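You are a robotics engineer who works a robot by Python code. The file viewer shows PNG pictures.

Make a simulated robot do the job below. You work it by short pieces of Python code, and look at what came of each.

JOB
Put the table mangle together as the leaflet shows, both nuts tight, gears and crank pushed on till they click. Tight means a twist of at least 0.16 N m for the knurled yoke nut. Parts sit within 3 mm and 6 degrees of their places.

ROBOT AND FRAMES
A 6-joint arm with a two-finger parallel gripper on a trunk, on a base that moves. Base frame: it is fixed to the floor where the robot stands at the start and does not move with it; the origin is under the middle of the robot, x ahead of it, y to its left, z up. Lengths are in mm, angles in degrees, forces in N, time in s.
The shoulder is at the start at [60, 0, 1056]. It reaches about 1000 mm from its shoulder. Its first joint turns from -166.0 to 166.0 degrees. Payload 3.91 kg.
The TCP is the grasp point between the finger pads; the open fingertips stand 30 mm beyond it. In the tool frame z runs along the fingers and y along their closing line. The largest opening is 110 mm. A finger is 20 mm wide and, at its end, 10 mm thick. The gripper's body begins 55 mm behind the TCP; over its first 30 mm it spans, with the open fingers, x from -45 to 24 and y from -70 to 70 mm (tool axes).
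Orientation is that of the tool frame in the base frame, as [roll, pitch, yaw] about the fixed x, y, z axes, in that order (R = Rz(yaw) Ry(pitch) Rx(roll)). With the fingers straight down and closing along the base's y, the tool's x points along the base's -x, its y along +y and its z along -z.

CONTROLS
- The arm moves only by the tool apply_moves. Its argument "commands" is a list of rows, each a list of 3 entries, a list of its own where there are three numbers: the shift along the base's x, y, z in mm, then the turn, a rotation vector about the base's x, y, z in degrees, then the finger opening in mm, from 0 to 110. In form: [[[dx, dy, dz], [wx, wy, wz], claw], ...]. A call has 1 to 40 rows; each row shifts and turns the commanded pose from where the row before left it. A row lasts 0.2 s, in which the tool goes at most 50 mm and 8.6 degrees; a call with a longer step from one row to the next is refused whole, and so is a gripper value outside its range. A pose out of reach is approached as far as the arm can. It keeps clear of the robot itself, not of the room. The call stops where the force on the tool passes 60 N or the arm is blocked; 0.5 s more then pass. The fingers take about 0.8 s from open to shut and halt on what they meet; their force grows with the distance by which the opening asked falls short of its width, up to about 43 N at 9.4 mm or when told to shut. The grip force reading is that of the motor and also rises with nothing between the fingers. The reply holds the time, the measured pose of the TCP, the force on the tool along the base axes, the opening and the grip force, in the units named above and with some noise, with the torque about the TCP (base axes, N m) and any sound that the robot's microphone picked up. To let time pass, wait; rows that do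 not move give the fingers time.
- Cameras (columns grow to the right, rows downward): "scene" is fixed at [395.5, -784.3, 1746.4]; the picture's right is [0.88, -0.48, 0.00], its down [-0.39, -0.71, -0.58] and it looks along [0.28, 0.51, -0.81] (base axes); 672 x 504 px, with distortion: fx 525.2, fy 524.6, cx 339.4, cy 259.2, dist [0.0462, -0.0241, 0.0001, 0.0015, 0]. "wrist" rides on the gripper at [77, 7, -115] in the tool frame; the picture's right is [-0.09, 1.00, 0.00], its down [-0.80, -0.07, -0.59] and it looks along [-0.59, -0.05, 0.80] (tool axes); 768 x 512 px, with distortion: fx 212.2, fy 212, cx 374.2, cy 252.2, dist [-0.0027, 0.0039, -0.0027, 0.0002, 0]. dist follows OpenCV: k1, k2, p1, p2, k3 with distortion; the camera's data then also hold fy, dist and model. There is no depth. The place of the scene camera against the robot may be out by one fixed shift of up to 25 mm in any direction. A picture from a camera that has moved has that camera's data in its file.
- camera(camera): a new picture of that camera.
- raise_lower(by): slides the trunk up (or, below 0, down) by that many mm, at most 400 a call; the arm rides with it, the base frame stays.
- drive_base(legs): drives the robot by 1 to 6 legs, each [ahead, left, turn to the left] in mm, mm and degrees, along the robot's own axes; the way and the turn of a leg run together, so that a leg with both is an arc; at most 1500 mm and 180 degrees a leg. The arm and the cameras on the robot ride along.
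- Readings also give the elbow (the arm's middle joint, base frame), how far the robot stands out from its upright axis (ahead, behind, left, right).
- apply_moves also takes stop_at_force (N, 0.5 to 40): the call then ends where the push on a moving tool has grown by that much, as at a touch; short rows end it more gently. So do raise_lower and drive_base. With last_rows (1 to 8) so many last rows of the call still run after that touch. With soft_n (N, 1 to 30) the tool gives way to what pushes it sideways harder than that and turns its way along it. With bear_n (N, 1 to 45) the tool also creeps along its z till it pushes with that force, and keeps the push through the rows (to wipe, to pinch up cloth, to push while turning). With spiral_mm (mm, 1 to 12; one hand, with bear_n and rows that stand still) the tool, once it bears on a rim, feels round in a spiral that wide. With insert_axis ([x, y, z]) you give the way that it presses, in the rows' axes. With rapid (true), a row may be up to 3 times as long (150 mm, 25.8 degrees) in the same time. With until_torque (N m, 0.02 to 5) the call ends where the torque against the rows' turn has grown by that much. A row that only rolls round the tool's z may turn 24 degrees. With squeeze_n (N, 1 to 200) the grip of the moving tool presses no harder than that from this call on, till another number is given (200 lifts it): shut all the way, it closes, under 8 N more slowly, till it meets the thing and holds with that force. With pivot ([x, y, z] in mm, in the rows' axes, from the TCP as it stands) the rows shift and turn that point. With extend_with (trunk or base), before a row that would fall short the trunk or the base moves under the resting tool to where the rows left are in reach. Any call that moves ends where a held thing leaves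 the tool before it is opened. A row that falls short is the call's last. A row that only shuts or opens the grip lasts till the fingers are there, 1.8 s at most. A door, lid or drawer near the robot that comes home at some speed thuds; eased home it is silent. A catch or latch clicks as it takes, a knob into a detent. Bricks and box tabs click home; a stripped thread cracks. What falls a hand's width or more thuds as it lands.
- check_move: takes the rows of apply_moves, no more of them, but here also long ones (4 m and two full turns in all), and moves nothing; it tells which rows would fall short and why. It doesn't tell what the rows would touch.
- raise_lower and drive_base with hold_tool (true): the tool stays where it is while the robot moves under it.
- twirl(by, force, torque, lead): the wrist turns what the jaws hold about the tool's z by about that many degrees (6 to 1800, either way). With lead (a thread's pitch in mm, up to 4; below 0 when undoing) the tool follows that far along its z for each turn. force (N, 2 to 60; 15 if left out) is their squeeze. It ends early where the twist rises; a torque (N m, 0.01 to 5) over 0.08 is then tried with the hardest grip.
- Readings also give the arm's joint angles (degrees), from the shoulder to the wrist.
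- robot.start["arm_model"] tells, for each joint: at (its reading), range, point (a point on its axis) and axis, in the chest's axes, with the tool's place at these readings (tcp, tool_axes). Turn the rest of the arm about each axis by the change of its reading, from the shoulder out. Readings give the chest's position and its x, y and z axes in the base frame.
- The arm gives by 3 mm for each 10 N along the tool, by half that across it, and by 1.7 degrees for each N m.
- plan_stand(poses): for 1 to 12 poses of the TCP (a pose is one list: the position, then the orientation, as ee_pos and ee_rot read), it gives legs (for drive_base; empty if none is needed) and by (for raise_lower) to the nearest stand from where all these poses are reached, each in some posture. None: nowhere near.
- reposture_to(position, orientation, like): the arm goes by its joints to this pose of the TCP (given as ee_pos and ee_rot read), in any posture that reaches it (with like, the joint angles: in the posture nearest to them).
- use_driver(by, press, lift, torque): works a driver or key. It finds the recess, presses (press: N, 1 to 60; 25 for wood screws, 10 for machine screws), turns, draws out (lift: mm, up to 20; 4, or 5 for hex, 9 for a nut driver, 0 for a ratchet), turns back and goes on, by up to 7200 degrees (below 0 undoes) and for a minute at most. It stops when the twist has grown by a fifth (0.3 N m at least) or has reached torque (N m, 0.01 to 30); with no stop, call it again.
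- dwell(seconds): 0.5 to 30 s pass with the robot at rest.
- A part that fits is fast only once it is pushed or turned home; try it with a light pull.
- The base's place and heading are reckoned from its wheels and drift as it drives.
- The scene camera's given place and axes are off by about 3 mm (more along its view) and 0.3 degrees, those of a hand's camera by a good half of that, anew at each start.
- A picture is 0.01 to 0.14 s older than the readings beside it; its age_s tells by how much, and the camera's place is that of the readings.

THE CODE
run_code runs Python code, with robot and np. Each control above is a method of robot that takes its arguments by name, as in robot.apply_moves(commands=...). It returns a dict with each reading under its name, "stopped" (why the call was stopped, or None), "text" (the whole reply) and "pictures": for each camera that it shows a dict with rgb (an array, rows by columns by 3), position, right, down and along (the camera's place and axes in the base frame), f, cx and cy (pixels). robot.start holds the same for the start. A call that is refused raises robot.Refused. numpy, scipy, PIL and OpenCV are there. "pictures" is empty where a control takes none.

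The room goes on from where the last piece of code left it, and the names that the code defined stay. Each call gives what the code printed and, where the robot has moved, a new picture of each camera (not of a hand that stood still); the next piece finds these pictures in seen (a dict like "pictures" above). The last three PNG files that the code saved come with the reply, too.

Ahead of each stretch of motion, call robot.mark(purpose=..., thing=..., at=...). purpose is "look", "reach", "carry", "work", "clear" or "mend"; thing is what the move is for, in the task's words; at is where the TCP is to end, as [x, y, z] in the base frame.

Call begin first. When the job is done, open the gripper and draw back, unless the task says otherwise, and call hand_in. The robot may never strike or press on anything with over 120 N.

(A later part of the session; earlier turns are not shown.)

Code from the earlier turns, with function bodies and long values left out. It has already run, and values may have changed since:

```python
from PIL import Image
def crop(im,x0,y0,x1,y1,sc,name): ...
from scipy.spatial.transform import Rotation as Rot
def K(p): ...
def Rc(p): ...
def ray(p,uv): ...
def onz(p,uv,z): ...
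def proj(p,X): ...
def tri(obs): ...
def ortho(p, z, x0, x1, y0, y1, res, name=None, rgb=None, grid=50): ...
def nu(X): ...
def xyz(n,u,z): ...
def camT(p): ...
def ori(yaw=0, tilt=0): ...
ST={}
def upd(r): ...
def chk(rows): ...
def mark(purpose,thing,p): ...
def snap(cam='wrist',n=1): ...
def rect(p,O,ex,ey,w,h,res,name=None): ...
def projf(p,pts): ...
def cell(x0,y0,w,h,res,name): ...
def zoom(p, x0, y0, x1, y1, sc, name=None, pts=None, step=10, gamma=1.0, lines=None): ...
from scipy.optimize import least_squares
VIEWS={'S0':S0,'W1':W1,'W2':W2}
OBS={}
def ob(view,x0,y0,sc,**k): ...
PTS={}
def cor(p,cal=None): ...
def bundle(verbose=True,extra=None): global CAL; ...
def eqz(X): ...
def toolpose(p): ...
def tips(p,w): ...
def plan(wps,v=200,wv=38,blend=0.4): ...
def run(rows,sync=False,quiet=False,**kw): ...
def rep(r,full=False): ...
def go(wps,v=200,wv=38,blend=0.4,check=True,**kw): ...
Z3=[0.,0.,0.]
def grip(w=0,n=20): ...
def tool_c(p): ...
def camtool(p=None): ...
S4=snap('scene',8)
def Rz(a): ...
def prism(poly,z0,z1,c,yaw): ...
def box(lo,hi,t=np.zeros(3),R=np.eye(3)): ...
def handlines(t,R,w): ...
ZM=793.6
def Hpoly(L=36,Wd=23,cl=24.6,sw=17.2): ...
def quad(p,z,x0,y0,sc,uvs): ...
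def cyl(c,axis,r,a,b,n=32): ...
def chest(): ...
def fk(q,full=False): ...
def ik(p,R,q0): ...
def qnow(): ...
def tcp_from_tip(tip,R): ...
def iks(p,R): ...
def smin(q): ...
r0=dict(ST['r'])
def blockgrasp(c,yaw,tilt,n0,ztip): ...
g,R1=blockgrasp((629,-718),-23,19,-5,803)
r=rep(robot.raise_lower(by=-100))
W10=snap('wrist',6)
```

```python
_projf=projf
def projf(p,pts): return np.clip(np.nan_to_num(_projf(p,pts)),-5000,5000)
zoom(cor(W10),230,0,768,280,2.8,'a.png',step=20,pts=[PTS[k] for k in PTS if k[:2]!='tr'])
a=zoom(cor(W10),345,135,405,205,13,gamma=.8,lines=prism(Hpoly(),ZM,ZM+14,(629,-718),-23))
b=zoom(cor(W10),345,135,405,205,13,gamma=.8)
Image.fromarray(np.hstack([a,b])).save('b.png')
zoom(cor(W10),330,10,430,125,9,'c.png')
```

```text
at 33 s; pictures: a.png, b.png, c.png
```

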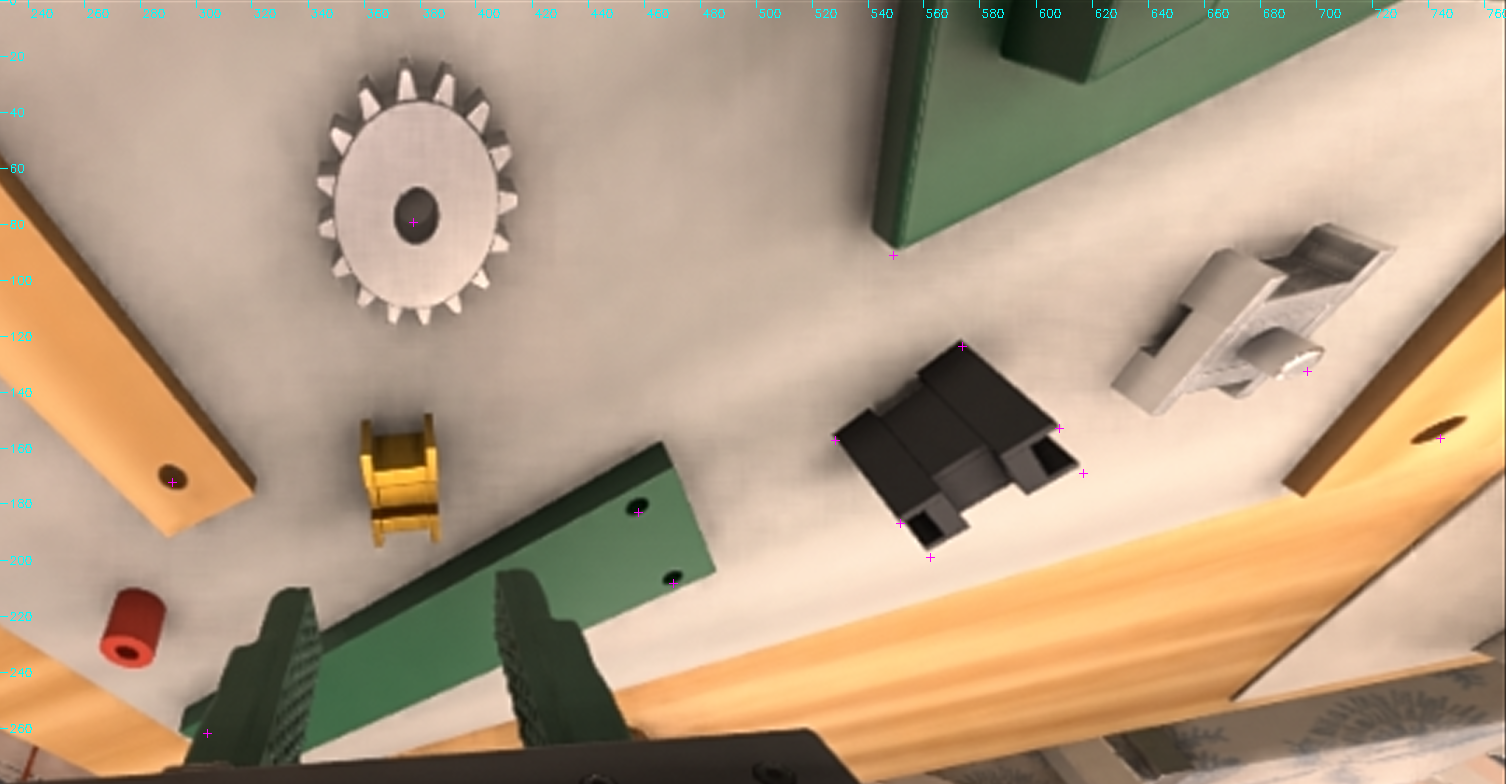

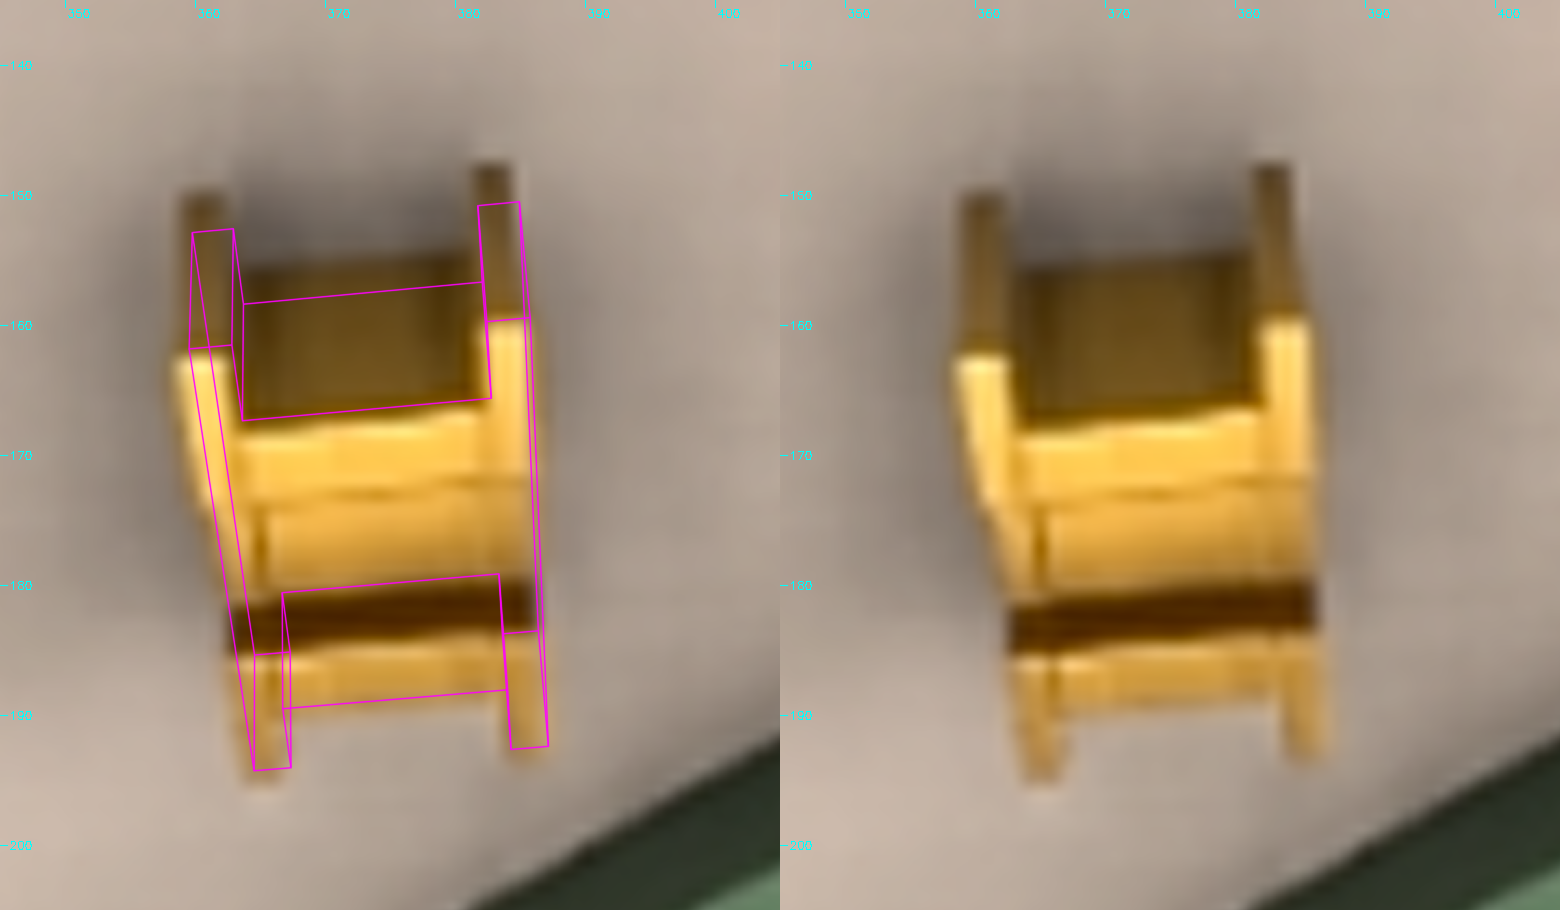

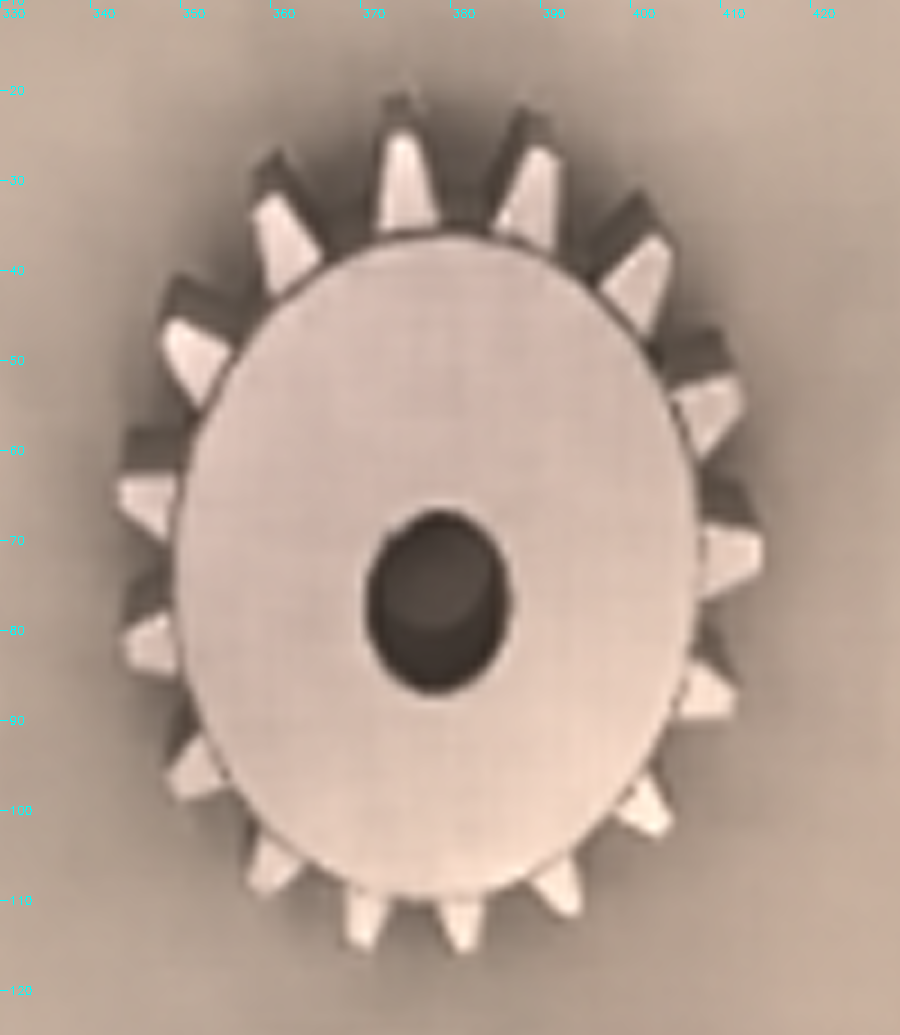

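```python
ob('W10',230,0,2.8,b2B=(173,477),yFL=(637,506),yBL=(672,577),red2=(127,653),baseBR=(897,251),k1B4=(962,339),k1B1=(832,435),k1T4=(1060,427),k1T3=(1081,466),k1T2=(927,551),b1F=(1438,430),cap2=(1302,363))
ob('W10',330,10,9,gear2=(439,603))
bundle(extra=eqz)
c=cor(W10)
print(tool_c(W10)[0],ST['p'],ST['cp'])
ZM=np.mean([PTS[k][2] for k in('k1B1','k1B4')])
print(onz(c,(345+178/13,135+190/13),ZM),onz(c,(345+513/13,135+160/13),ZM))
for h in (18,20): quad(c,ZM+h,345,135,13,[(174,357),(240,785),(550,762),(531,320)]);print(onz(c,(345+174/13,135+357/13),ZM+h),onz(c,(345+531/13,135+320/13),ZM+h))
```

```text
CAL [10.74, 22.95, -0.55, -0.83, 0.06, 0.38, -2.44, 7.44, -1.66, 0.41, 0.41, 0.84]
pinFR [ 530.7 -557.1  972. ] {'W1': 0.2, 'S0': 0.1, 'W9': 0.1}
studBR [ 571.4 -557.   986.4] {'W1': 0.2, 'W9': 0.1}
pegFR [ 498.  -502.7  879. ] {'W1': 0.8, 'S0': 0.2, 'W6': 0.6, 'W7': 0.4, 'W8': 0.1, 'W9': 0.8}
pegFL [ 498.4 -384.1  879.3] {'W1': 0.4, 'S0': 0.3, 'W9': 0.2}
pegBR [ 606.2 -504.   879.2] {'W1': 1.0, 'S0': 1.0, 'W7': 0.1, 'W8': 0.7, 'W9': 1.9}
baseFR [ 476.2 -574.9  815.7] {'W1': 0.9, 'S0': 0.4, 'W6': 0.3, 'W9': 0.3}
baseFL [ 478.4 -311.1  815.7] {'W1': 0.6, 'S0': 0.3, 'W9': 0.4}
baseBL [ 623.4 -313.2  815.7] {'W1': 0.9, 'S0': 0.2, 'W9': 0.4}
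yFL [ 668.4 -644.4  813.2] {'W1': 0.1, 'S0': 0.6, 'W9': 1.0, 'W10': 0.5}
yBL [ 708.4 -637.2  813.3] {'W1': 0.5, 'S0': 1.4, 'W9': 0.8, 'W10': 3.2}
yFR [ 703.5 -870.4  813.1] {'W1': 0.7, 'S0': 0.4}
b2B [ 597.9 -785.   795.6] {'W1': 5.7, 'S0': 5.0, 'W10': 0.6}
gear2 [ 565.8 -685.1  803.6] {'W1': 0.7, 'S0': 5.4, 'W10': 0.7}
nut2 [ 422.2 -238.4  814.6] {'W1': 1.0, 'S0': 0.6, 'W3': 0.3, 'W4': 0.3, 'W5': 0.2, 'W9': 0.2}
nut1 [ 435.5 -125.5  814.5] {'W1': 0.2, 'S0': 0.3}
gear1 [455.9 -22.5 803.7] {'W1': 0.4, 'S0': 0.7}
matFL [370.5  23.6 791.8] {'W1': 0.0, 'S0': 0.1}
crank [577.3 -68.9 808.4] {'W1': 0.5, 'S0': 0.1, 'W3': 0.3}
trFR [ 511.  -280.6  810.9] {'W1': 0.8, 'S0': 0.5, 'W3': 0.3, 'W4': 0.2}
trFL [ 504.1 -114.1  810.9] {'W1': 0.2, 'S0': 0.1, 'W3': 0.1}
trBL [ 558.3 -112.4  810.9] {'W1': 0.3, 'S0': 0.2, 'W3': 0.1}
trBR [ 565.5 -278.3  810.9] {'W1': 0.3, 'W3': 0.3, 'W4': 0.2}
pegBL [ 605.  -385.3  879.2] {'S0': 0.2, 'W9': 0.2}
baseBR [ 619.5 -576.4  815.9] {'S0': 1.3, 'W6': 0.6, 'W10': 0.5}
b1F [ 674.  -409.6  791.6] {'S0': 4.9, 'W6': 9.4, 'W7': 10.6, 'W8': 9.4, 'W9': 6.6, 'W10': 117.0}
b1B [ 779.2 -413.5  798.8] {'S0': 1.4, 'W2': 0.3, 'W6': 1.6, 'W7': 2.5}
red1 [ 780.7 -315.6  817. ] {'S0': 1.4, 'W2': 0.2, 'W3': 0.2, 'W6': 1.4}
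red2 [ 640.6 -839.2  816.9] {'S0': 3.8, 'W10': 0.5}
cap2 [ 675.9 -491.3  849.3] {'W6': 6.3, 'S0': 3.6, 'W7': 2.9, 'W9': 3.9, 'W10': 0.8}
pF_fi [ 522.4 -548.7  945.9] {'W9': 0.3, 'W6': 0.2}
pF_bi [ 537.7 -549.3  945.9] {'W9': 0.7, 'W6': 0.4}
pB_fi [ 562.4 -549.3  946. ] {'W9': 0.6, 'W6': 0.3}
pB_bi [ 578.1 -549.4  945.9] {'W9': 0.3, 'W6': 0.2}
sill_i [ 561.3 -549.2  847.7] {'W9': 0.5, 'W6': 0.4}
sill_o [ 560.6 -563.   847.7] {'W9': 0.2, 'W6': 0.2}
k1T1 [ 678.2 -577.8  851. ] {'W6': 0.2, 'W9': 0.3}
k1T2 [ 697.9 -568.3  850.8] {'W6': 0.4, 'W9': 0.4, 'W10': 0.5}
k1T3 [ 681.2 -537.7  851.3] {'W6': 1.6, 'W9': 1.0, 'W8': 0.2, 'W10': 3.3}
k1T4 [ 663.2 -547.3  850.8] {'W6': 0.7, 'W9': 0.2, 'W8': 0.6, 'W10': 1.1}
k1B1 [ 676.7 -577.8  811.3] {'W6': 0.5, 'W9': 0.4, 'W10': 3.2}
k1B4 [ 661.2 -547.4  811.8] {'W6': 0.9, 'W9': 0.1, 'W8': 0.3, 'W10': 5.0}
{'W1': [0.35, 0.29, 0.69, -0.13, -0.17, -0.58], 'W2': [-0.09, 0.55, -1.05, 0.07, 0.06, 0.19], 'W3': [0.97, 0.76, -0.08, -0.12, -0.0, -0.1], 'W4': [0.0, -0.53, -0.46, 0.04, 0.02, -0.04], 'W5': [-0.27, -1.29, 0.08, 0.05, 0.04, -0.02], 'W6': [-0.5, -0.53, -3.84, -0.5, -0.0, 0.19], 'W7': [-0.16, 0.14, 0.92, 0.19, 0.08, 0.13], 'W8': [0.01, 0.36, 1.7, 0.07, -0.19, -0.07], 'W9': [0.58, 1.71, -1.11, -0.15, -0.05, -0.05], 'W10': [-0.75, -25.01, 1.13, 2.7, 6.93, 0.22]}
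[ 617.5 -720.3  889.4] [ 615.  -712.   893.4] [ 614.9 -712.4  891.1]
[ 600.3 -718.1  811.5] [ 607.8 -698.2  811.5]
c [ 619.3 -714.6  829.5] len 31.7 21.4 ang -17.6 68.9
[ 600.5 -719.8  829.5] [ 607.8 -699.7  829.5]
c [ 618.  -714.3  831.5] len 31.3 21.1 ang -17.6 68.9
[ 599.5 -719.5  831.5] [ 606.6 -699.6  831.5]
at 33 s; pictures: none, as the robot has not moved
```

```python
OBS['b1B']['W10']=OBS['b1F'].pop('W10')
CAL=np.array([-0.64, 11.17, -3.06, -0.24, 0.14, 0.04, -0.56, 1.95, -1.32, -0.17, -0.02, 0.06])
for v in VIEWS.values(): v.pop('dv',None)
bundle(extra=eqz)
c=cor(W10)
print(tool_c(W10)[0],ST['p'],ST['cp'])
ZM=np.mean([PTS[k][2] for k in('k1B1','k1B4')])
print(onz(c,(345+178/13,135+190/13),ZM),onz(c,(345+513/13,135+160/13),ZM))
for h in (16,18,20): quad(c,ZM+h,345,135,13,[(174,357),(240,785),(550,762),(531,320)]);print(onz(c,(345+174/13,135+357/13),ZM+h),onz(c,(345+531/13,135+320/13),ZM+h))
```

```text
CAL [0.51, 11.79, -2.58, -0.28, 0.11, 0.14, -0.9, 2.64, -1.6, -0.2, 0.04, 0.19]
pinFR [ 530.5 -561.3  968. ] {'W1': 0.1, 'S0': 0.1, 'W9': 0.1}
studBR [ 571.7 -561.1  982.9] {'W1': 0.0, 'W9': 0.0}
pegFR [ 497.7 -505.8  874.9] {'W1': 0.6, 'S0': 0.3, 'W6': 0.3, 'W7': 0.0, 'W8': 0.1, 'W9': 0.0}
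pegFL [ 498.3 -386.2  874.9] {'W1': 0.1, 'S0': 0.3, 'W9': 0.1}
pegBR [ 605.8 -506.2  874.9] {'W1': 0.3, 'S0': 0.1, 'W7': 0.1, 'W8': 0.0, 'W9': 0.0}
baseFR [ 477.5 -579.5  809.7] {'W1': 0.5, 'S0': 0.2, 'W6': 0.3, 'W9': 0.2}
baseFL [ 478.6 -312.3  809.7] {'W1': 0.5, 'S0': 0.2, 'W9': 0.5}
baseBL [ 625.9 -313.3  809.7] {'W1': 0.3, 'S0': 0.1, 'W9': 0.1}
yFL [ 671.6 -649.1  808.5] {'W1': 0.4, 'S0': 0.1, 'W9': 0.3, 'W10': 0.2}
yBL [ 713.2 -642.9  808.5] {'W1': 0.3, 'S0': 0.2, 'W9': 0.2, 'W10': 0.3}
yFR [ 706.4 -876.9  808.5] {'W1': 0.2, 'S0': 0.1}
b2B [ 588.8 -783.6  802.7] {'W1': 0.3, 'S0': 0.1, 'W10': 0.1}
gear2 [ 564.4 -680.4  805.4] {'W1': 0.1, 'S0': 0.1, 'W10': 0.1}
nut2 [ 421.6 -240.2  809.2] {'W1': 0.1, 'S0': 0.2, 'W3': 0.2, 'W4': 0.1, 'W5': 0.1, 'W9': 0.2}
nut1 [ 434.9 -124.9  809.2] {'W1': 0.2, 'S0': 0.2}
gear1 [453.2 -24.3 805.4] {'W1': 0.0, 'S0': 0.1}
matFL [369.2  24.  788.1] {'W1': 0.1, 'S0': 0.2}
crank [577.8 -67.8 805.1] {'W1': 0.1, 'S0': 0.2, 'W3': 0.2}
trFR [ 511.5 -282.3  806.2] {'W1': 0.4, 'S0': 0.2, 'W3': 0.3, 'W4': 0.2}
trFL [ 503.9 -113.5  806.2] {'W1': 0.2, 'S0': 0.1, 'W3': 0.1}
trBL [ 558.9 -111.4  806.2] {'W1': 0.3, 'S0': 0.2, 'W3': 0.1}
trBR [ 566.7 -279.8  806.1] {'W1': 0.6, 'W3': 0.2, 'W4': 0.2}
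pegBL [ 606.4 -386.6  874.9] {'S0': 0.2, 'W9': 0.1}
baseBR [ 625.  -580.6  809.7] {'S0': 0.5, 'W6': 0.3, 'W10': 0.3}
b1F [ 658.1 -412.5  802.7] {'S0': 0.1, 'W6': 0.1, 'W7': 0.1, 'W8': 0.2, 'W9': 0.1}
b1B [ 777.7 -414.6  802.7] {'S0': 0.2, 'W2': 0.1, 'W6': 0.4, 'W7': 0.2, 'W10': 0.2}
red1 [ 779.  -316.1  820.3] {'S0': 0.2, 'W2': 0.1, 'W3': 0.1, 'W6': 0.2}
red2 [ 632.3 -849.1  820.3] {'S0': 0.0, 'W10': 0.0}
cap2 [ 699.  -490.2  823.5] {'W6': 0.2, 'S0': 0.3, 'W7': 0.2, 'W9': 0.1, 'W10': 0.3}
pF_fi [ 522.4 -553.3  939.9] {'W9': 0.3, 'W6': 0.2}
pF_bi [ 538.2 -553.8  939.9] {'W9': 0.4, 'W6': 0.3}
pB_fi [ 563.8 -553.6  939.9] {'W9': 0.3, 'W6': 0.2}
pB_bi [ 580.1 -553.7  939.9] {'W9': 0.6, 'W6': 0.4}
sill_i [ 564.  -553.5  838.2] {'W9': 0.4, 'W6': 0.3}
sill_o [ 563.4 -567.8  838.2] {'W9': 0.2, 'W6': 0.2}
k1T1 [ 688.1 -583.5  837.5] {'W6': 0.0, 'W9': 0.1}
k1T2 [ 708.7 -573.3  837.4] {'W6': 0.3, 'W9': 0.2, 'W10': 0.3}
k1T3 [ 692.6 -541.4  837.4] {'W6': 0.3, 'W9': 0.3, 'W8': 0.2, 'W10': 0.1}
k1T4 [ 672.3 -551.6  837.6] {'W6': 0.6, 'W9': 0.2, 'W8': 0.5, 'W10': 1.8}
k1B1 [ 688.7 -583.8  793.1] {'W6': 0.3, 'W9': 0.1, 'W10': 0.4}
k1B4 [ 672.2 -551.8  793.2] {'W6': 0.3, 'W9': 0.2, 'W8': 0.3, 'W10': 0.3}
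{'W1': [0.07, -0.18, -0.04, 0.07, 0.11, -0.01], 'W2': [-0.26, 0.11, -0.28, 0.05, -0.02, 0.04], 'W3': [0.25, 0.44, 0.83, -0.06, -0.07, -0.02], 'W4': [0.14, -0.14, -0.33, 0.01, 0.0, -0.03], 'W5': [0.11, -0.41, -0.16, 0.02, -0.0, -0.02], 'W6': [-0.5, -0.2, -0.02, -0.01, 0.04, 0.01], 'W7': [-0.57, -0.06, -0.46, 0.0, -0.01, 0.05], 'W8': [0.24, 0.31, -0.08, -0.01, 0.04, -0.02], 'W9': [0.4, 0.19, 0.45, -0.02, -0.08, -0.02], 'W10': [0.03, -0.05, 0.26, -0.08, 0.01, 0.06]}
[ 614.9 -712.5  892.8] [ 615.  -712.   893.4] [ 614.9 -712.4  891.1]
[ 606.2 -721.5  793.1] [ 615.6 -700.   793.1]
c [ 630.  -718.9  809.1] len 37.1 24.2 ang -23.2 66.9
[ 608.3 -722.8  809.1] [ 617.5 -700.5  809.1]
c [ 628.6 -718.3  811.1] len 36.7 23.9 ang -23.2 66.9
[ 607.2 -722.1  811.1] [ 616.3 -700.1  811.1]
c [ 627.3 -717.6  813.1] len 36.2 23.6 ang -23.2 66.9
[ 606.2 -721.4  813.1] [ 615.1 -699.6  813.1]
at 33 s; pictures: none, as the robot has not moved
```

```python
ST['cp']=np.array([614.9,-712.3,892.8])
g,R1=blockgrasp((627.3,-717.6),-23.2,19,-7,805)
go([dict(p=g+[0,0,15],R=R1,v=120,w=42),dict(p=g,v=50,w=40)],blend=0.3)
grip(0,35)
W11=snap('wrist',6);VIEWS['W11']=W11
zoom(cor(W11),325,170,425,260,12,'a.png',gamma=.8,lines=prism(Hpoly(),ZM,ZM+20,(627.3,-717.6),-23.2))
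zoom(cor(W11),230,0,768,280,2.8,'b.png',step=20,pts=[PTS[k] for k in PTS if k[:2]!='tr'])
print(toolpose(W11)[0],g)
```

```text
t34.7 p [ 611.6 -710.9  832.1] rpy [  0.2 -19.  -23.1] F [-0.1 -0.2  0.3] M [0.02, -0.02, 0.01] w 40.7 g 0.1 stop None
    meas-cmd [-0.3  0.1 -1.3] [ 0.2 -0.1  0.2]
t36.1 p [ 610.5 -710.2  832.5] rpy [  0.3 -18.8 -23.3] F [0.  0.9 0.6] M [-0.04, 0.0, 0.02] w 22.4 g 34.2 stop None
    mean force: [-0.17, -0.2, 0.05]
    meas-cmd [-1.2  0.7 -0.4] [ 0.3  0.1 -0.1]
[ 610.9 -712.   832. ] [ 611.9 -711.   833.4]
at 36 s; pictures: scene, wrist, a.png, b.png
```

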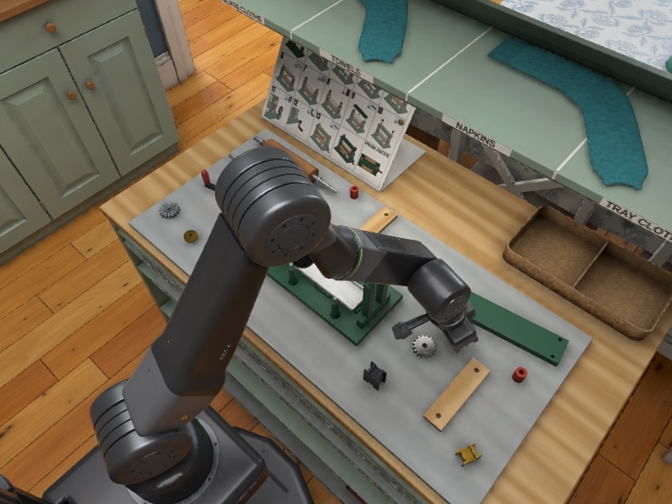

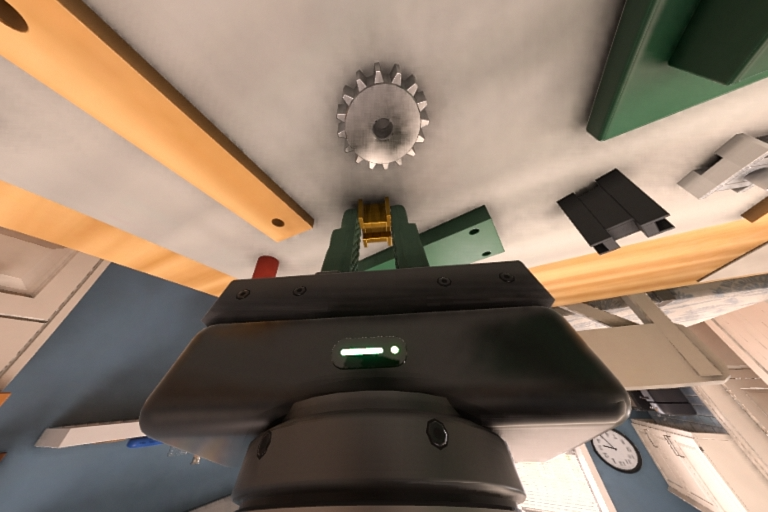

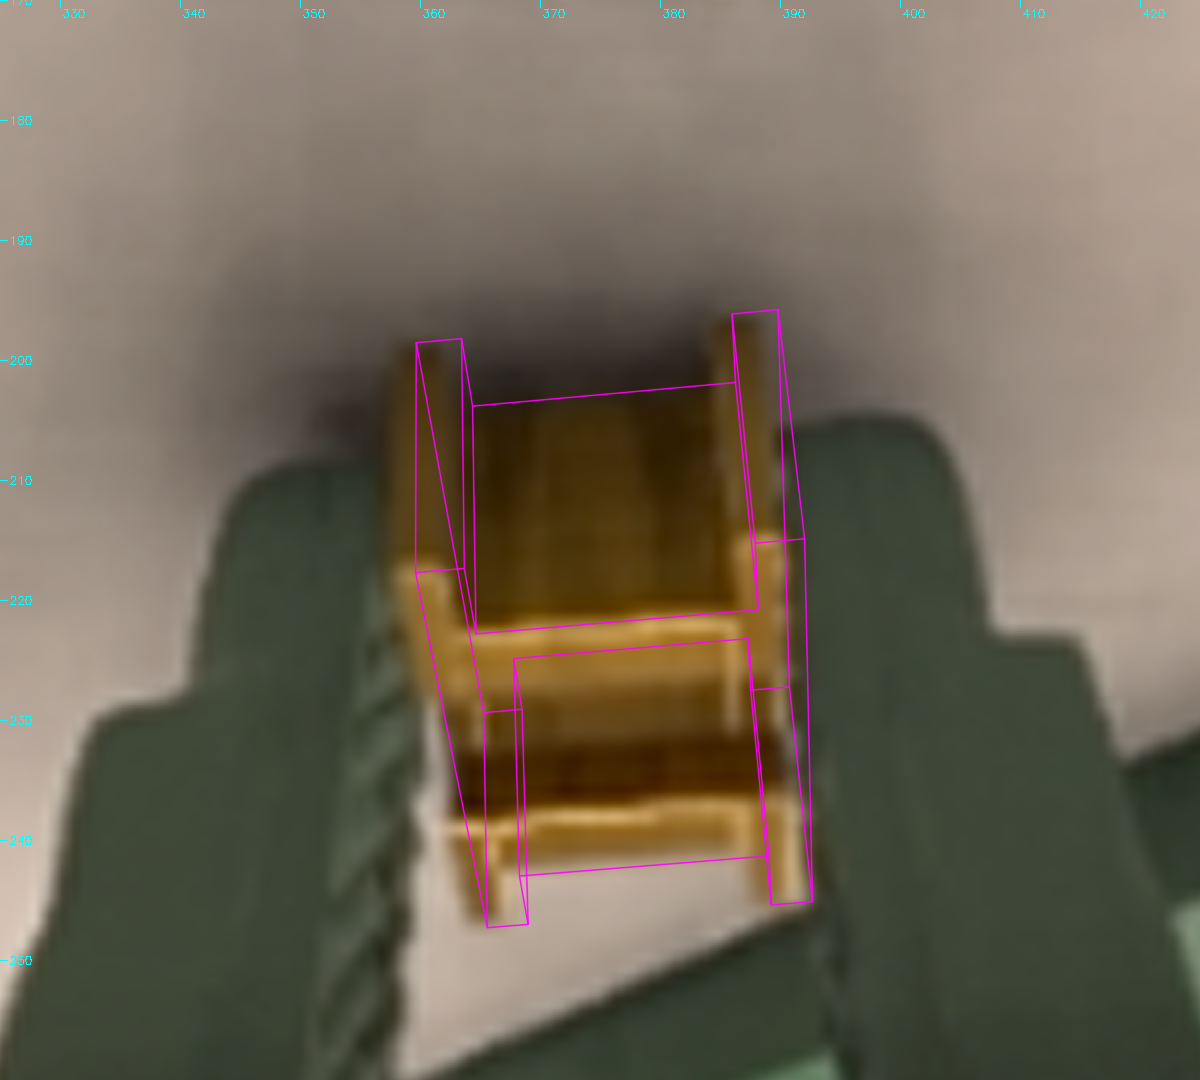

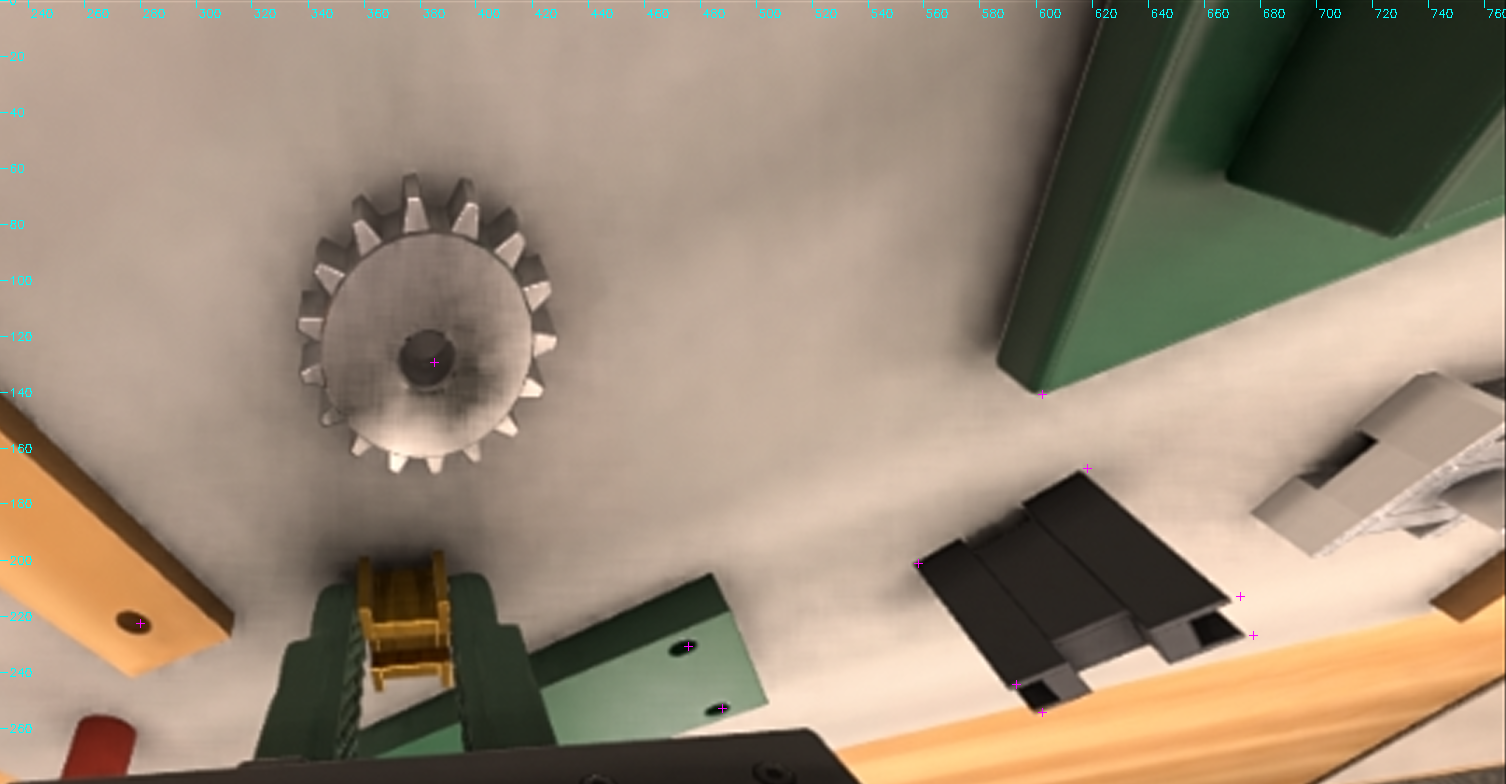

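```python
ob('W11',230,0,2.8,b2B=(134,622),yFL=(682,648),yBL=(717,709),gear2=(427,359),k1B4=(1081,470),k1B1=(913,564),k1T3=(1246,636),k1T2=(1036,713),baseBR=(1038,395))
OBS['k1T4'].pop('W10')
import inspect
def bundle(verbose=False,extra=None):
    global CAL
    extra=extra or eqz
    names=[n for n in OBS if len(OBS[n])>=2]
    wv=[v for v in VIEWS if v[0]=='W' and any(v in OBS[n] for n in names)]
    x0=np.concatenate([CAL]+[VIEWS[v].get('dv',np.zeros(6)) for v in wv]+[PTS[n] if n in PTS else tri([(cor(VIEWS[v]),uv) for v,uv in OBS[n].items()])[0] for n in names])
    sig=np.array([15,15,15,.3,.3,.3,1.3,1.3,1.3,.2,.2,.2]); k0=12+6*len(wv)
    idx={v:[i for i,n in enumerate(names) if v in OBS[n]] for v in VIEWS}
    tgt={v:np.array([OBS[names[i]][v] for i in idx[v]]) for v in VIEWS}
    def f(x,det=False):
        res=[x[:12]/sig,x[12:k0]/np.tile([.7,.7,.7,.12,.12,.12],len(wv))];X=x[k0:].reshape(-1,3);D={}
        for v in VIEWS:
            if not idx[v]: continue
            p=dict(VIEWS[v])
            if v in wv: j=wv.index(v);p['dv']=x[12+6*j:18+6*j]
            e=projf(cor(p,x[:12]),X[idx[v]])-tgt[v];res.append(e.ravel()/0.35);D[v]=e
        res.append(np.array(extra(dict(zip(names,X)))).ravel())
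        return D if det else np.concatenate(res)
    s=least_squares(f,x0,loss='soft_l1',f_scale=2,max_nfev=25)
    CAL=s.x[:12].copy()
    for j,v in enumerate(wv): VIEWS[v]['dv']=s.x[12+6*j:18+6*j].copy()
    PTS.update(zip(names,s.x[k0:].reshape(-1,3)));D=f(s.x,True)
    print('CAL',np.round(CAL,2).tolist(),'last dv',np.round(VIEWS[wv[-1]]['dv'],2).tolist())
    for i,n in enumerate(names):
        e={v:round(float(np.linalg.norm(D[v][idx[v].index(i)])),1) for v in OBS[n]}
        if verbose or max(e.values())>1.0: print(n,PTS[n],e)
bundle()
def fitpose(p,model,uvs,c0,R0,sp=(20,20,20),sr=(.5,.5,3),s=0.35):
    # rigid fit; priors in the frame of p
    model=np.array(model,float);uvs=np.array(uvs,float)
    def f(x):
        R=Rot.from_rotvec(x[3:],degrees=True).as_matrix()@R0
        return np.r_[((projf(p,model@R.T+c0+x[:3])-uvs)/s).ravel(),x[:3]/sp,x[3:]/sr]
    r=least_squares(f,np.zeros(6),loss='soft_l1',f_scale=2);x=r.x
    print('fit d',np.round(x,2).tolist(),'res px',np.round(np.linalg.norm(r.fun[:2*len(uvs)].reshape(-1,2),axis=1)*s,1))
    return c0+x[:3],Rot.from_rotvec(x[3:],degrees=True).as_matrix()@R0
def px(x0,y0,sc,l): return [(x0+a/sc,y0+b/sc) for a,b in l]
mod=[(-18,-11.5,20),(-18,11.5,20),(18,-11.5,20),(18,11.5,20),(-18,-11.5,0),(-18,11.5,0)]
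cb,Rb=fitpose(cor(W11),mod,px(325,170,12,[(396,570),(783,536),(470,925),(808,903),(396,345),(758,318)]),np.array([627.3,-717.6,ZM]),Rz(-23.2),sp=(2,2,.3))
t,R=tool_c(W11);HB=(R.T@(cb-t),R.T@Rb);print(cb,t,HB[0],Rot.from_matrix(HB[1]).as_euler('xyz',degrees=True))
PR=np.array([(PTS['pF_fi'][0]+PTS['pF_bi'][0]+PTS['pB_fi'][0]+PTS['pB_bi'][0])/4,np.mean([PTS[k][1] for k in('pF_fi','pF_bi','pB_fi','pB_bi')])-8,0]);print(PR,(PTS['pinFR']+PTS['studBR'])/2)
```

```text
CAL [-0.81, 11.69, -3.04, -0.27, 0.16, 0.13, -0.69, 1.74, -0.67, -0.17, 0.01, 0.15] last dv [0.48, 0.41, -0.11, 0.02, 0.1, -0.09]
fit d [-0.74, 0.34, -0.28, 0.02, -0.11, 0.68] res px [0.4 0.3 0.7 0.6 0.2 1. ]
[ 626.6 -717.3  792.9] [ 611.5 -711.4  831.9] [-2.8  0.3 42.2] [180.  -18.6 179.4]
[ 550.9 -561.8    0. ] [ 551.  -561.4  974.1]
at 36 s; pictures: none, as the robot has not moved
```

```python
def held(H,c,Rw):
    # tool pose that puts the held part (H in tool frame) at c,Rw
    R=Rw@H[1].T; return np.array(c,float)-R@H[0],Rot.from_matrix(R)
def wp(H,c,yaw=0,**k):
    p,R=held(H,c,Rz(yaw)); return dict(p=p,R=R,**k)
HB=(HB[0],(Rot.from_euler('xyz',[180,-18.8,179.7],degrees=True)).as_matrix())
FR=np.array([551.0,-561.6,0])
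mark('carry','brass bearing',held(HB,FR+[0,0,876],np.eye(3))[0])
go([wp(HB,(626,-717,850),-23),wp(HB,(600,-675,985),-12),wp(HB,(555,-580,1000),0,v=160),wp(HB,FR+[0,0,996],0,v=70),wp(HB,FR+[0,0,950],0,v=70)])
W12=snap('wrist',6);VIEWS['W12']=W12
def postlines(c,z0=836):
    Ls=[]
    for s in(-1,1):
        Ls+=box((c[0]+s*21-8,c[1]-8,z0),(c[0]+s*21+8,c[1]+8,939.8))
        Ls+=cyl((c[0]+s*20.7,c[1],0),(0,0,1),3,942,968 if s<0 else 983,16)
    return Ls
a=zoom(cor(W12),330,130,420,270,8,gamma=.7,lines=postlines(FR));b=zoom(cor(W12),330,130,420,270,8,gamma=.7)
Image.fromarray(np.hstack([a,b])).save('a.png')
zoom(cor(W12),200,0,740,280,2.8,'b.png',step=20,pts=[PTS[k] for k in PTS if k[:2]!='tr'])
print(toolpose(W12)[0])
```

```text
t39.4 p [ 534.2 -560.6  990.3] rpy [ -0.1 -18.6  -0.4] F [-0.5 -0.3 -0.5] M [-0.01, 0.01, 0.01] w 22.4 g 33.9 stop None
    meas-cmd [-0.5  1.3  1.3] [-0.2  0.2 -0.1]
[ 535.7 -562.4  990. ]
at 39 s; pictures: scene, wrist, a.png, b.png
```

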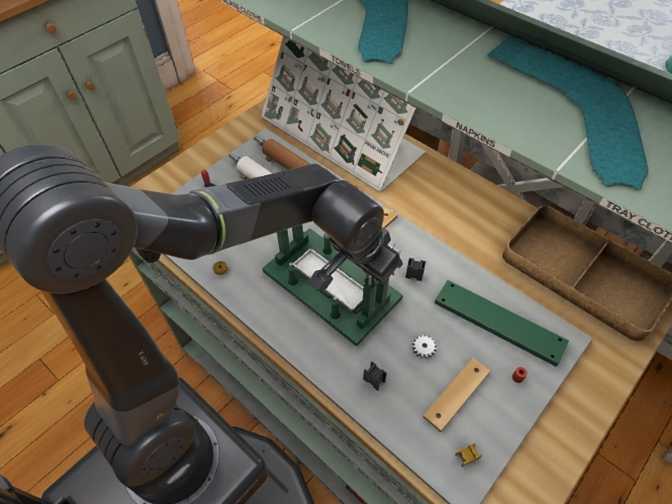

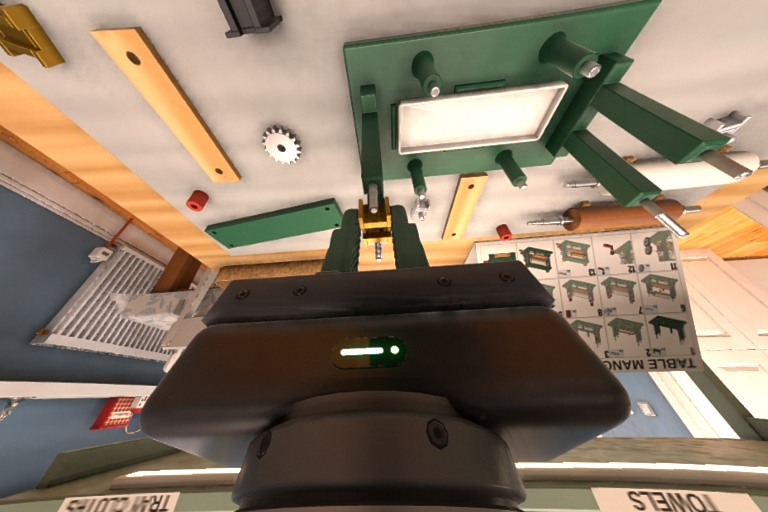

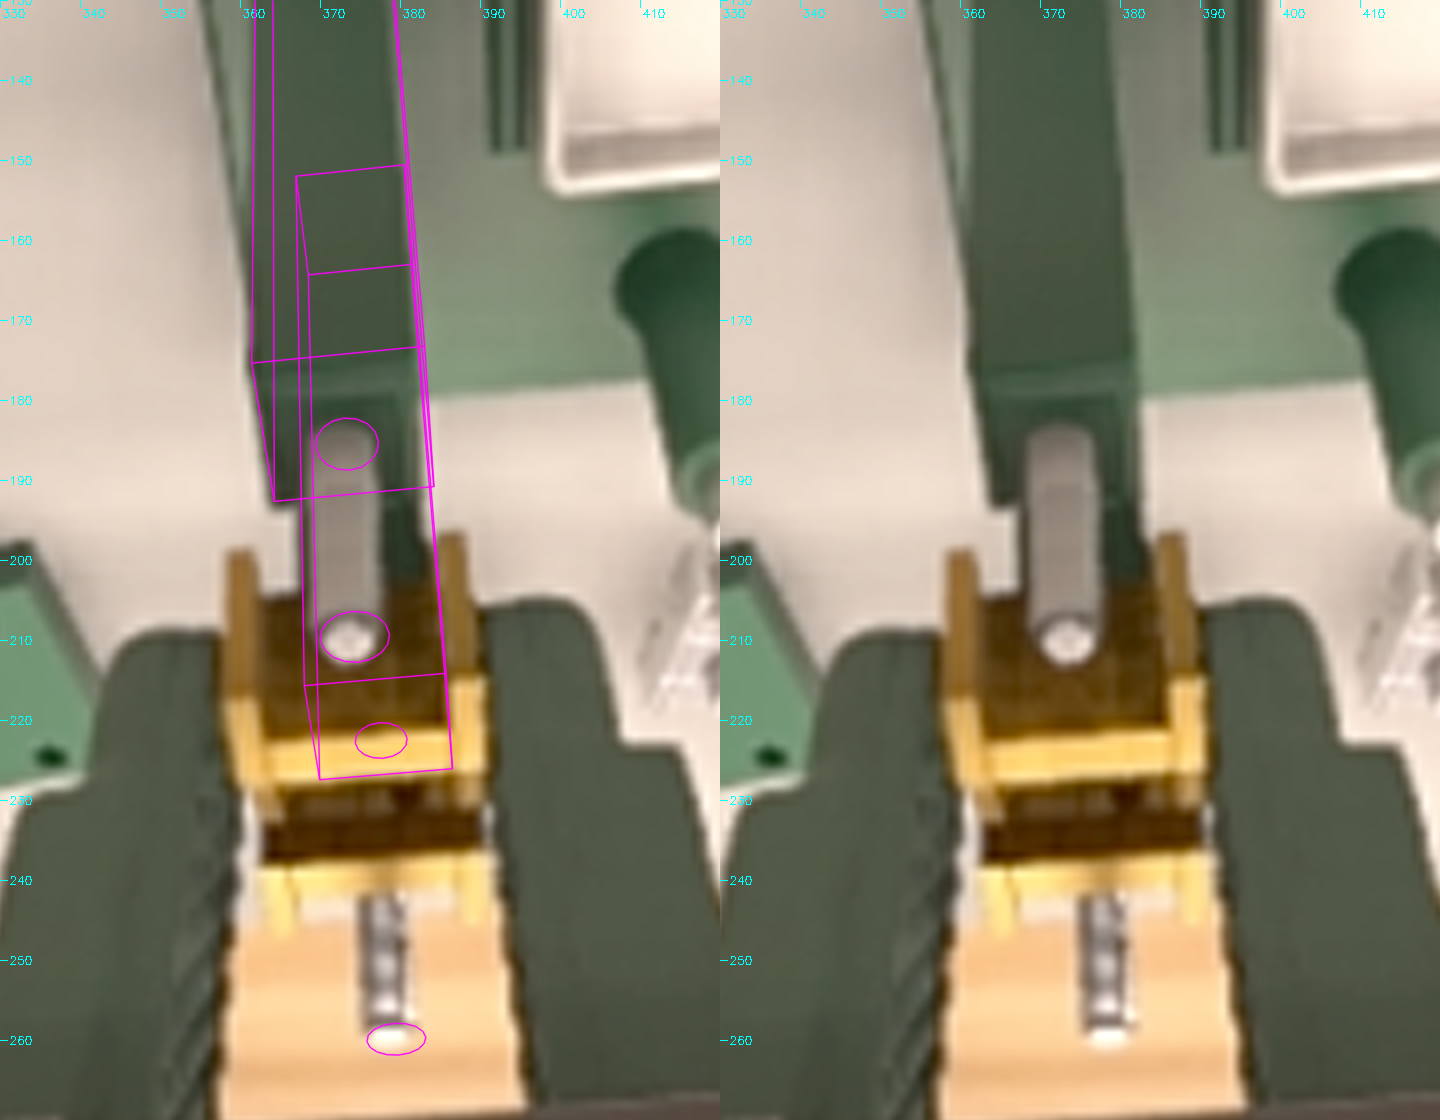

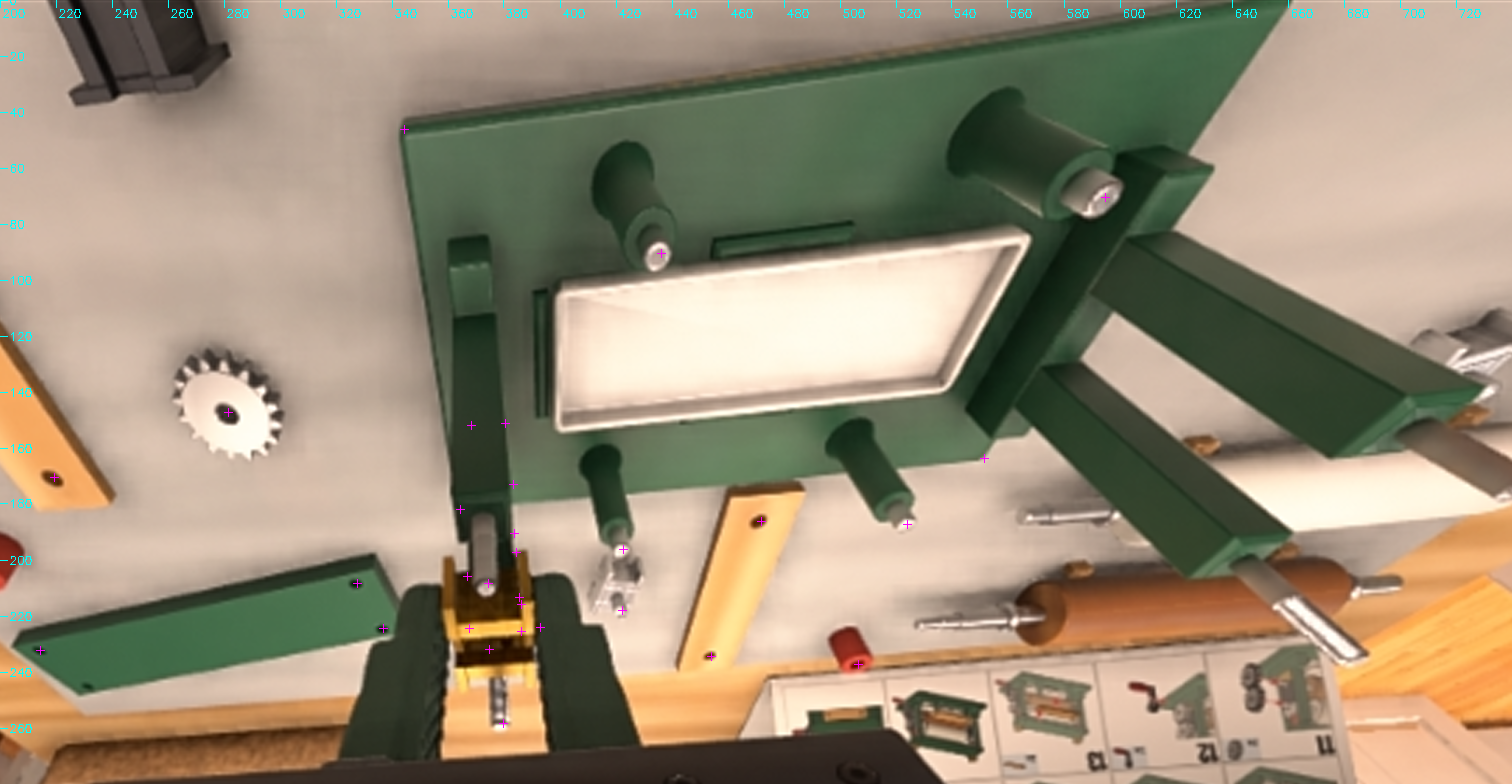

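```python
ob('W12',330,130,8,pinFR=(347,640),studBR=(388,1039),pF_fi=(416,352))
ob('W12',200,0,2.8,pegFR=(657,256),pegFL=(1102,200),pegBL=(905,524),pegBR=(620,549),gear2=(227,413),b2B=(52,479),b1F=(758,522),yFL=(355,584),yFR=(39,651),yBR=(87,687),pinFL=(1508,499),studBL=(1354,659))
OBS['pinFL'].pop('W12')
ob('S0',255,190,8,studBL=(308,32))
bundle()
print(PTS['studBL'],PTS['pinFR'],PTS['studBR'],[PTS[k] for k in ('pegFL','pegBL','pegFR','pegBR')])
PR=np.array([(PTS['pF_fi'][0]+PTS['pF_bi'][0]+PTS['pB_fi'][0]+PTS['pB_bi'][0])/4,np.mean([PTS[k][1] for k in('pF_fi','pF_bi','pB_fi','pB_bi')])-8,0]);print(PR,(PTS['pinFR']+PTS['studBR'])/2)
t,R=tool_c(W12)
cb,Rb=fitpose(cor(W12),mod,px(330,130,8,[(224,700),(486,676),(270,936),(503,922),(225,551),(465,532)]),t+R@HB[0],R@HB[1],sp=(1,1,1))
print(t,cb,t+R@HB[0],Rot.from_matrix(Rb).as_euler('xyz',degrees=True))
```

```text
CAL [-0.48, 11.51, -2.69, -0.29, 0.14, 0.13, -0.72, 1.5, -0.86, -0.2, 0.02, 0.16] last dv [-0.33, 0.5, -0.46, -0.02, 0.05, 0.06]
[ 571.4 -333.9  981.9] [ 530.4 -561.7  967.1] [ 571.6 -561.6  982. ] [array([ 498.1, -386.4,  873.6]), array([ 606.1, -386.8,  873.5]), array([ 497.6, -506.4,  873.5]), array([ 605.7, -506.8,  873.4])]
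[ 550.9 -562.     0. ] [ 551.  -561.6  974.5]
fit d [0.41, 0.01, -0.66, -0.17, -0.19, 0.03] res px [0.2 0.4 0.9 1.2 0.4 0.9]
[ 535.4 -561.8  989.6] [ 551.9 -561.6  949.8] [ 551.5 -561.6  950.5] [-0.3  0.  -0.1]
at 39 s; pictures: none, as the robot has not moved
```

```python
t,R=tool_c(W12);t2=t+[-0.7,-0.2,0]
pin=np.array([530.4-3,-561.7,967.5]);zt=(R.T@(pin-t2))[2];drop=(zt+55-2.5)/abs(R[2,2]);print(zt,drop,'bottom ends',cb[2]-drop)
st=np.array([568.6,-561.7,982]);print(R.T@(st-(t2-[0,0,drop])))
mark('work','brass bearing',t2-[0,0,drop])
r=go([dict(d=(-0.7,-0.2,-3),v=15),dict(d=(0,0,-13),v=15),dict(d=(0,0,-(drop-16)),v=25)],blend=0.2,stop_at_force=6)
```

```text
18.586649721229655 74.99679698399305 bottom ends 874.8445057733296
[-53.6   0.5 -53.1]
t43.5 p [ 533.7 -561.9  913.1] rpy [  0.  -18.6  -0.4] F [-1.8  0.4 -1.7] M [0.0, 0.04, 0.06] w 22.4 g 33.4 stop None
    meas-cmd [-0.1 -0.2 -1.4] [-0.   0.1 -0.1]
at 44 s; pictures: scene, wrist
```

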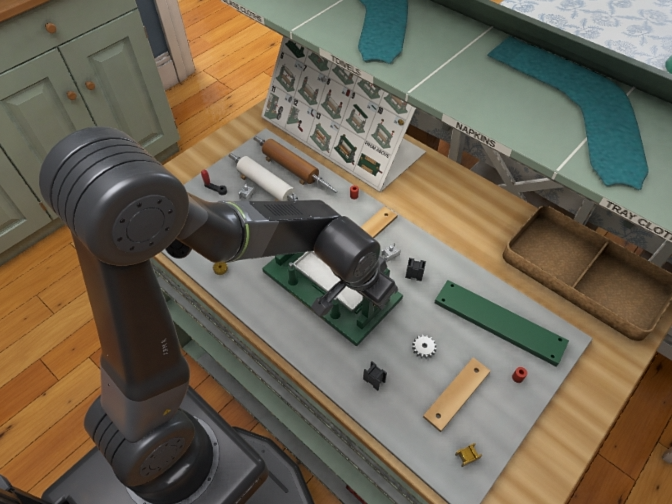

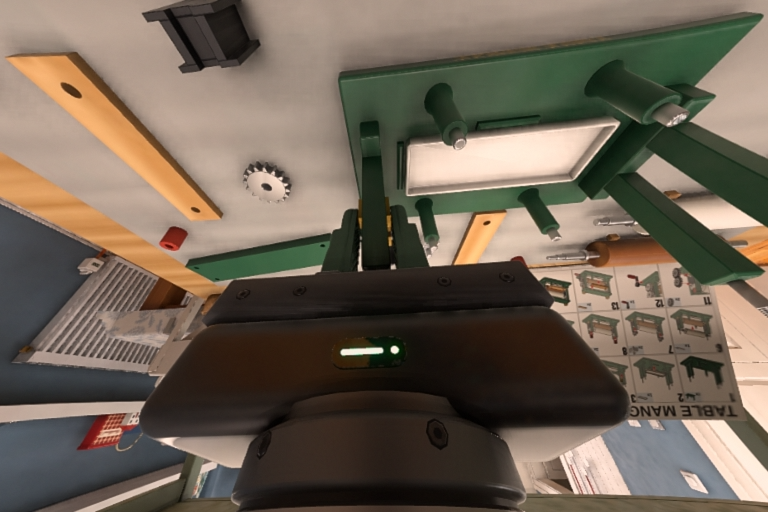

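```python
mark('clear','brass bearing',(478,-562,975))
run([[Z3,Z3,38.]])
S5=snap('scene',4);W13=snap('wrist',4)
zoom(cor(W13),330,100,420,270,6,'c.png',gamma=.6)
Sc=cor(S4);cb2=quad(Sc,ZM+20,355,310,8,[(803,1140),(958,1062),(1010,1158),(858,1232)])
g,R2=blockgrasp(cb2,-24,19,-7,805)
mark('reach','second brass bearing',g)
go([dict(p=(515,-562,945),v=120),dict(p=(475,-564,972),v=150,w=44),dict(p=(440,-700,960),R=ori(-12,19)),dict(p=g+[0,0,55],R=R2,w=46)])
W14=snap('wrist',6);VIEWS['W14']=W14
zoom(cor(W14),230,0,768,280,2.8,'a.png',step=20,pts=[PTS[k] for k in PTS if k[:2]!='tr'])
a=zoom(cor(W14),345,135,405,215,12,gamma=.8,lines=prism(Hpoly(),ZM,ZM+20,cb2,-24))
b=zoom(cor(W14),345,135,405,215,12,gamma=.8)
Image.fromarray(np.hstack([a,b])).save('b.png')
```

```text
t44.7 p [ 533.4 -562.7  911.6] rpy [ -0.  -18.5  -0.3] F [-0.2  0.3 -0.2] M [0.0, 0.0, -0.02] w 37.5 g 0.1 stop None
    mean force: [-1.19, -0.2, -0.48]
    meas-cmd [-0.5 -1.  -2.4] [-0.   0.2  0.1]
c [ 444.8 -859.   813.1] len 38.4 21.1 ang -24.1 -114.7
t48.5 p [ 432.3 -853.7  886.8] rpy [  0.  -19.  -23.5] F [ 0.8  0.4 -0.3] M [0.01, -0.0, -0.01] w 45.6 g 0.1 stop None
    meas-cmd [ 2.8 -1.5 -1.6] [ 0.  -0.   0.5]
at 49 s; pictures: scene, wrist, c.png, a.png, b.png
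```

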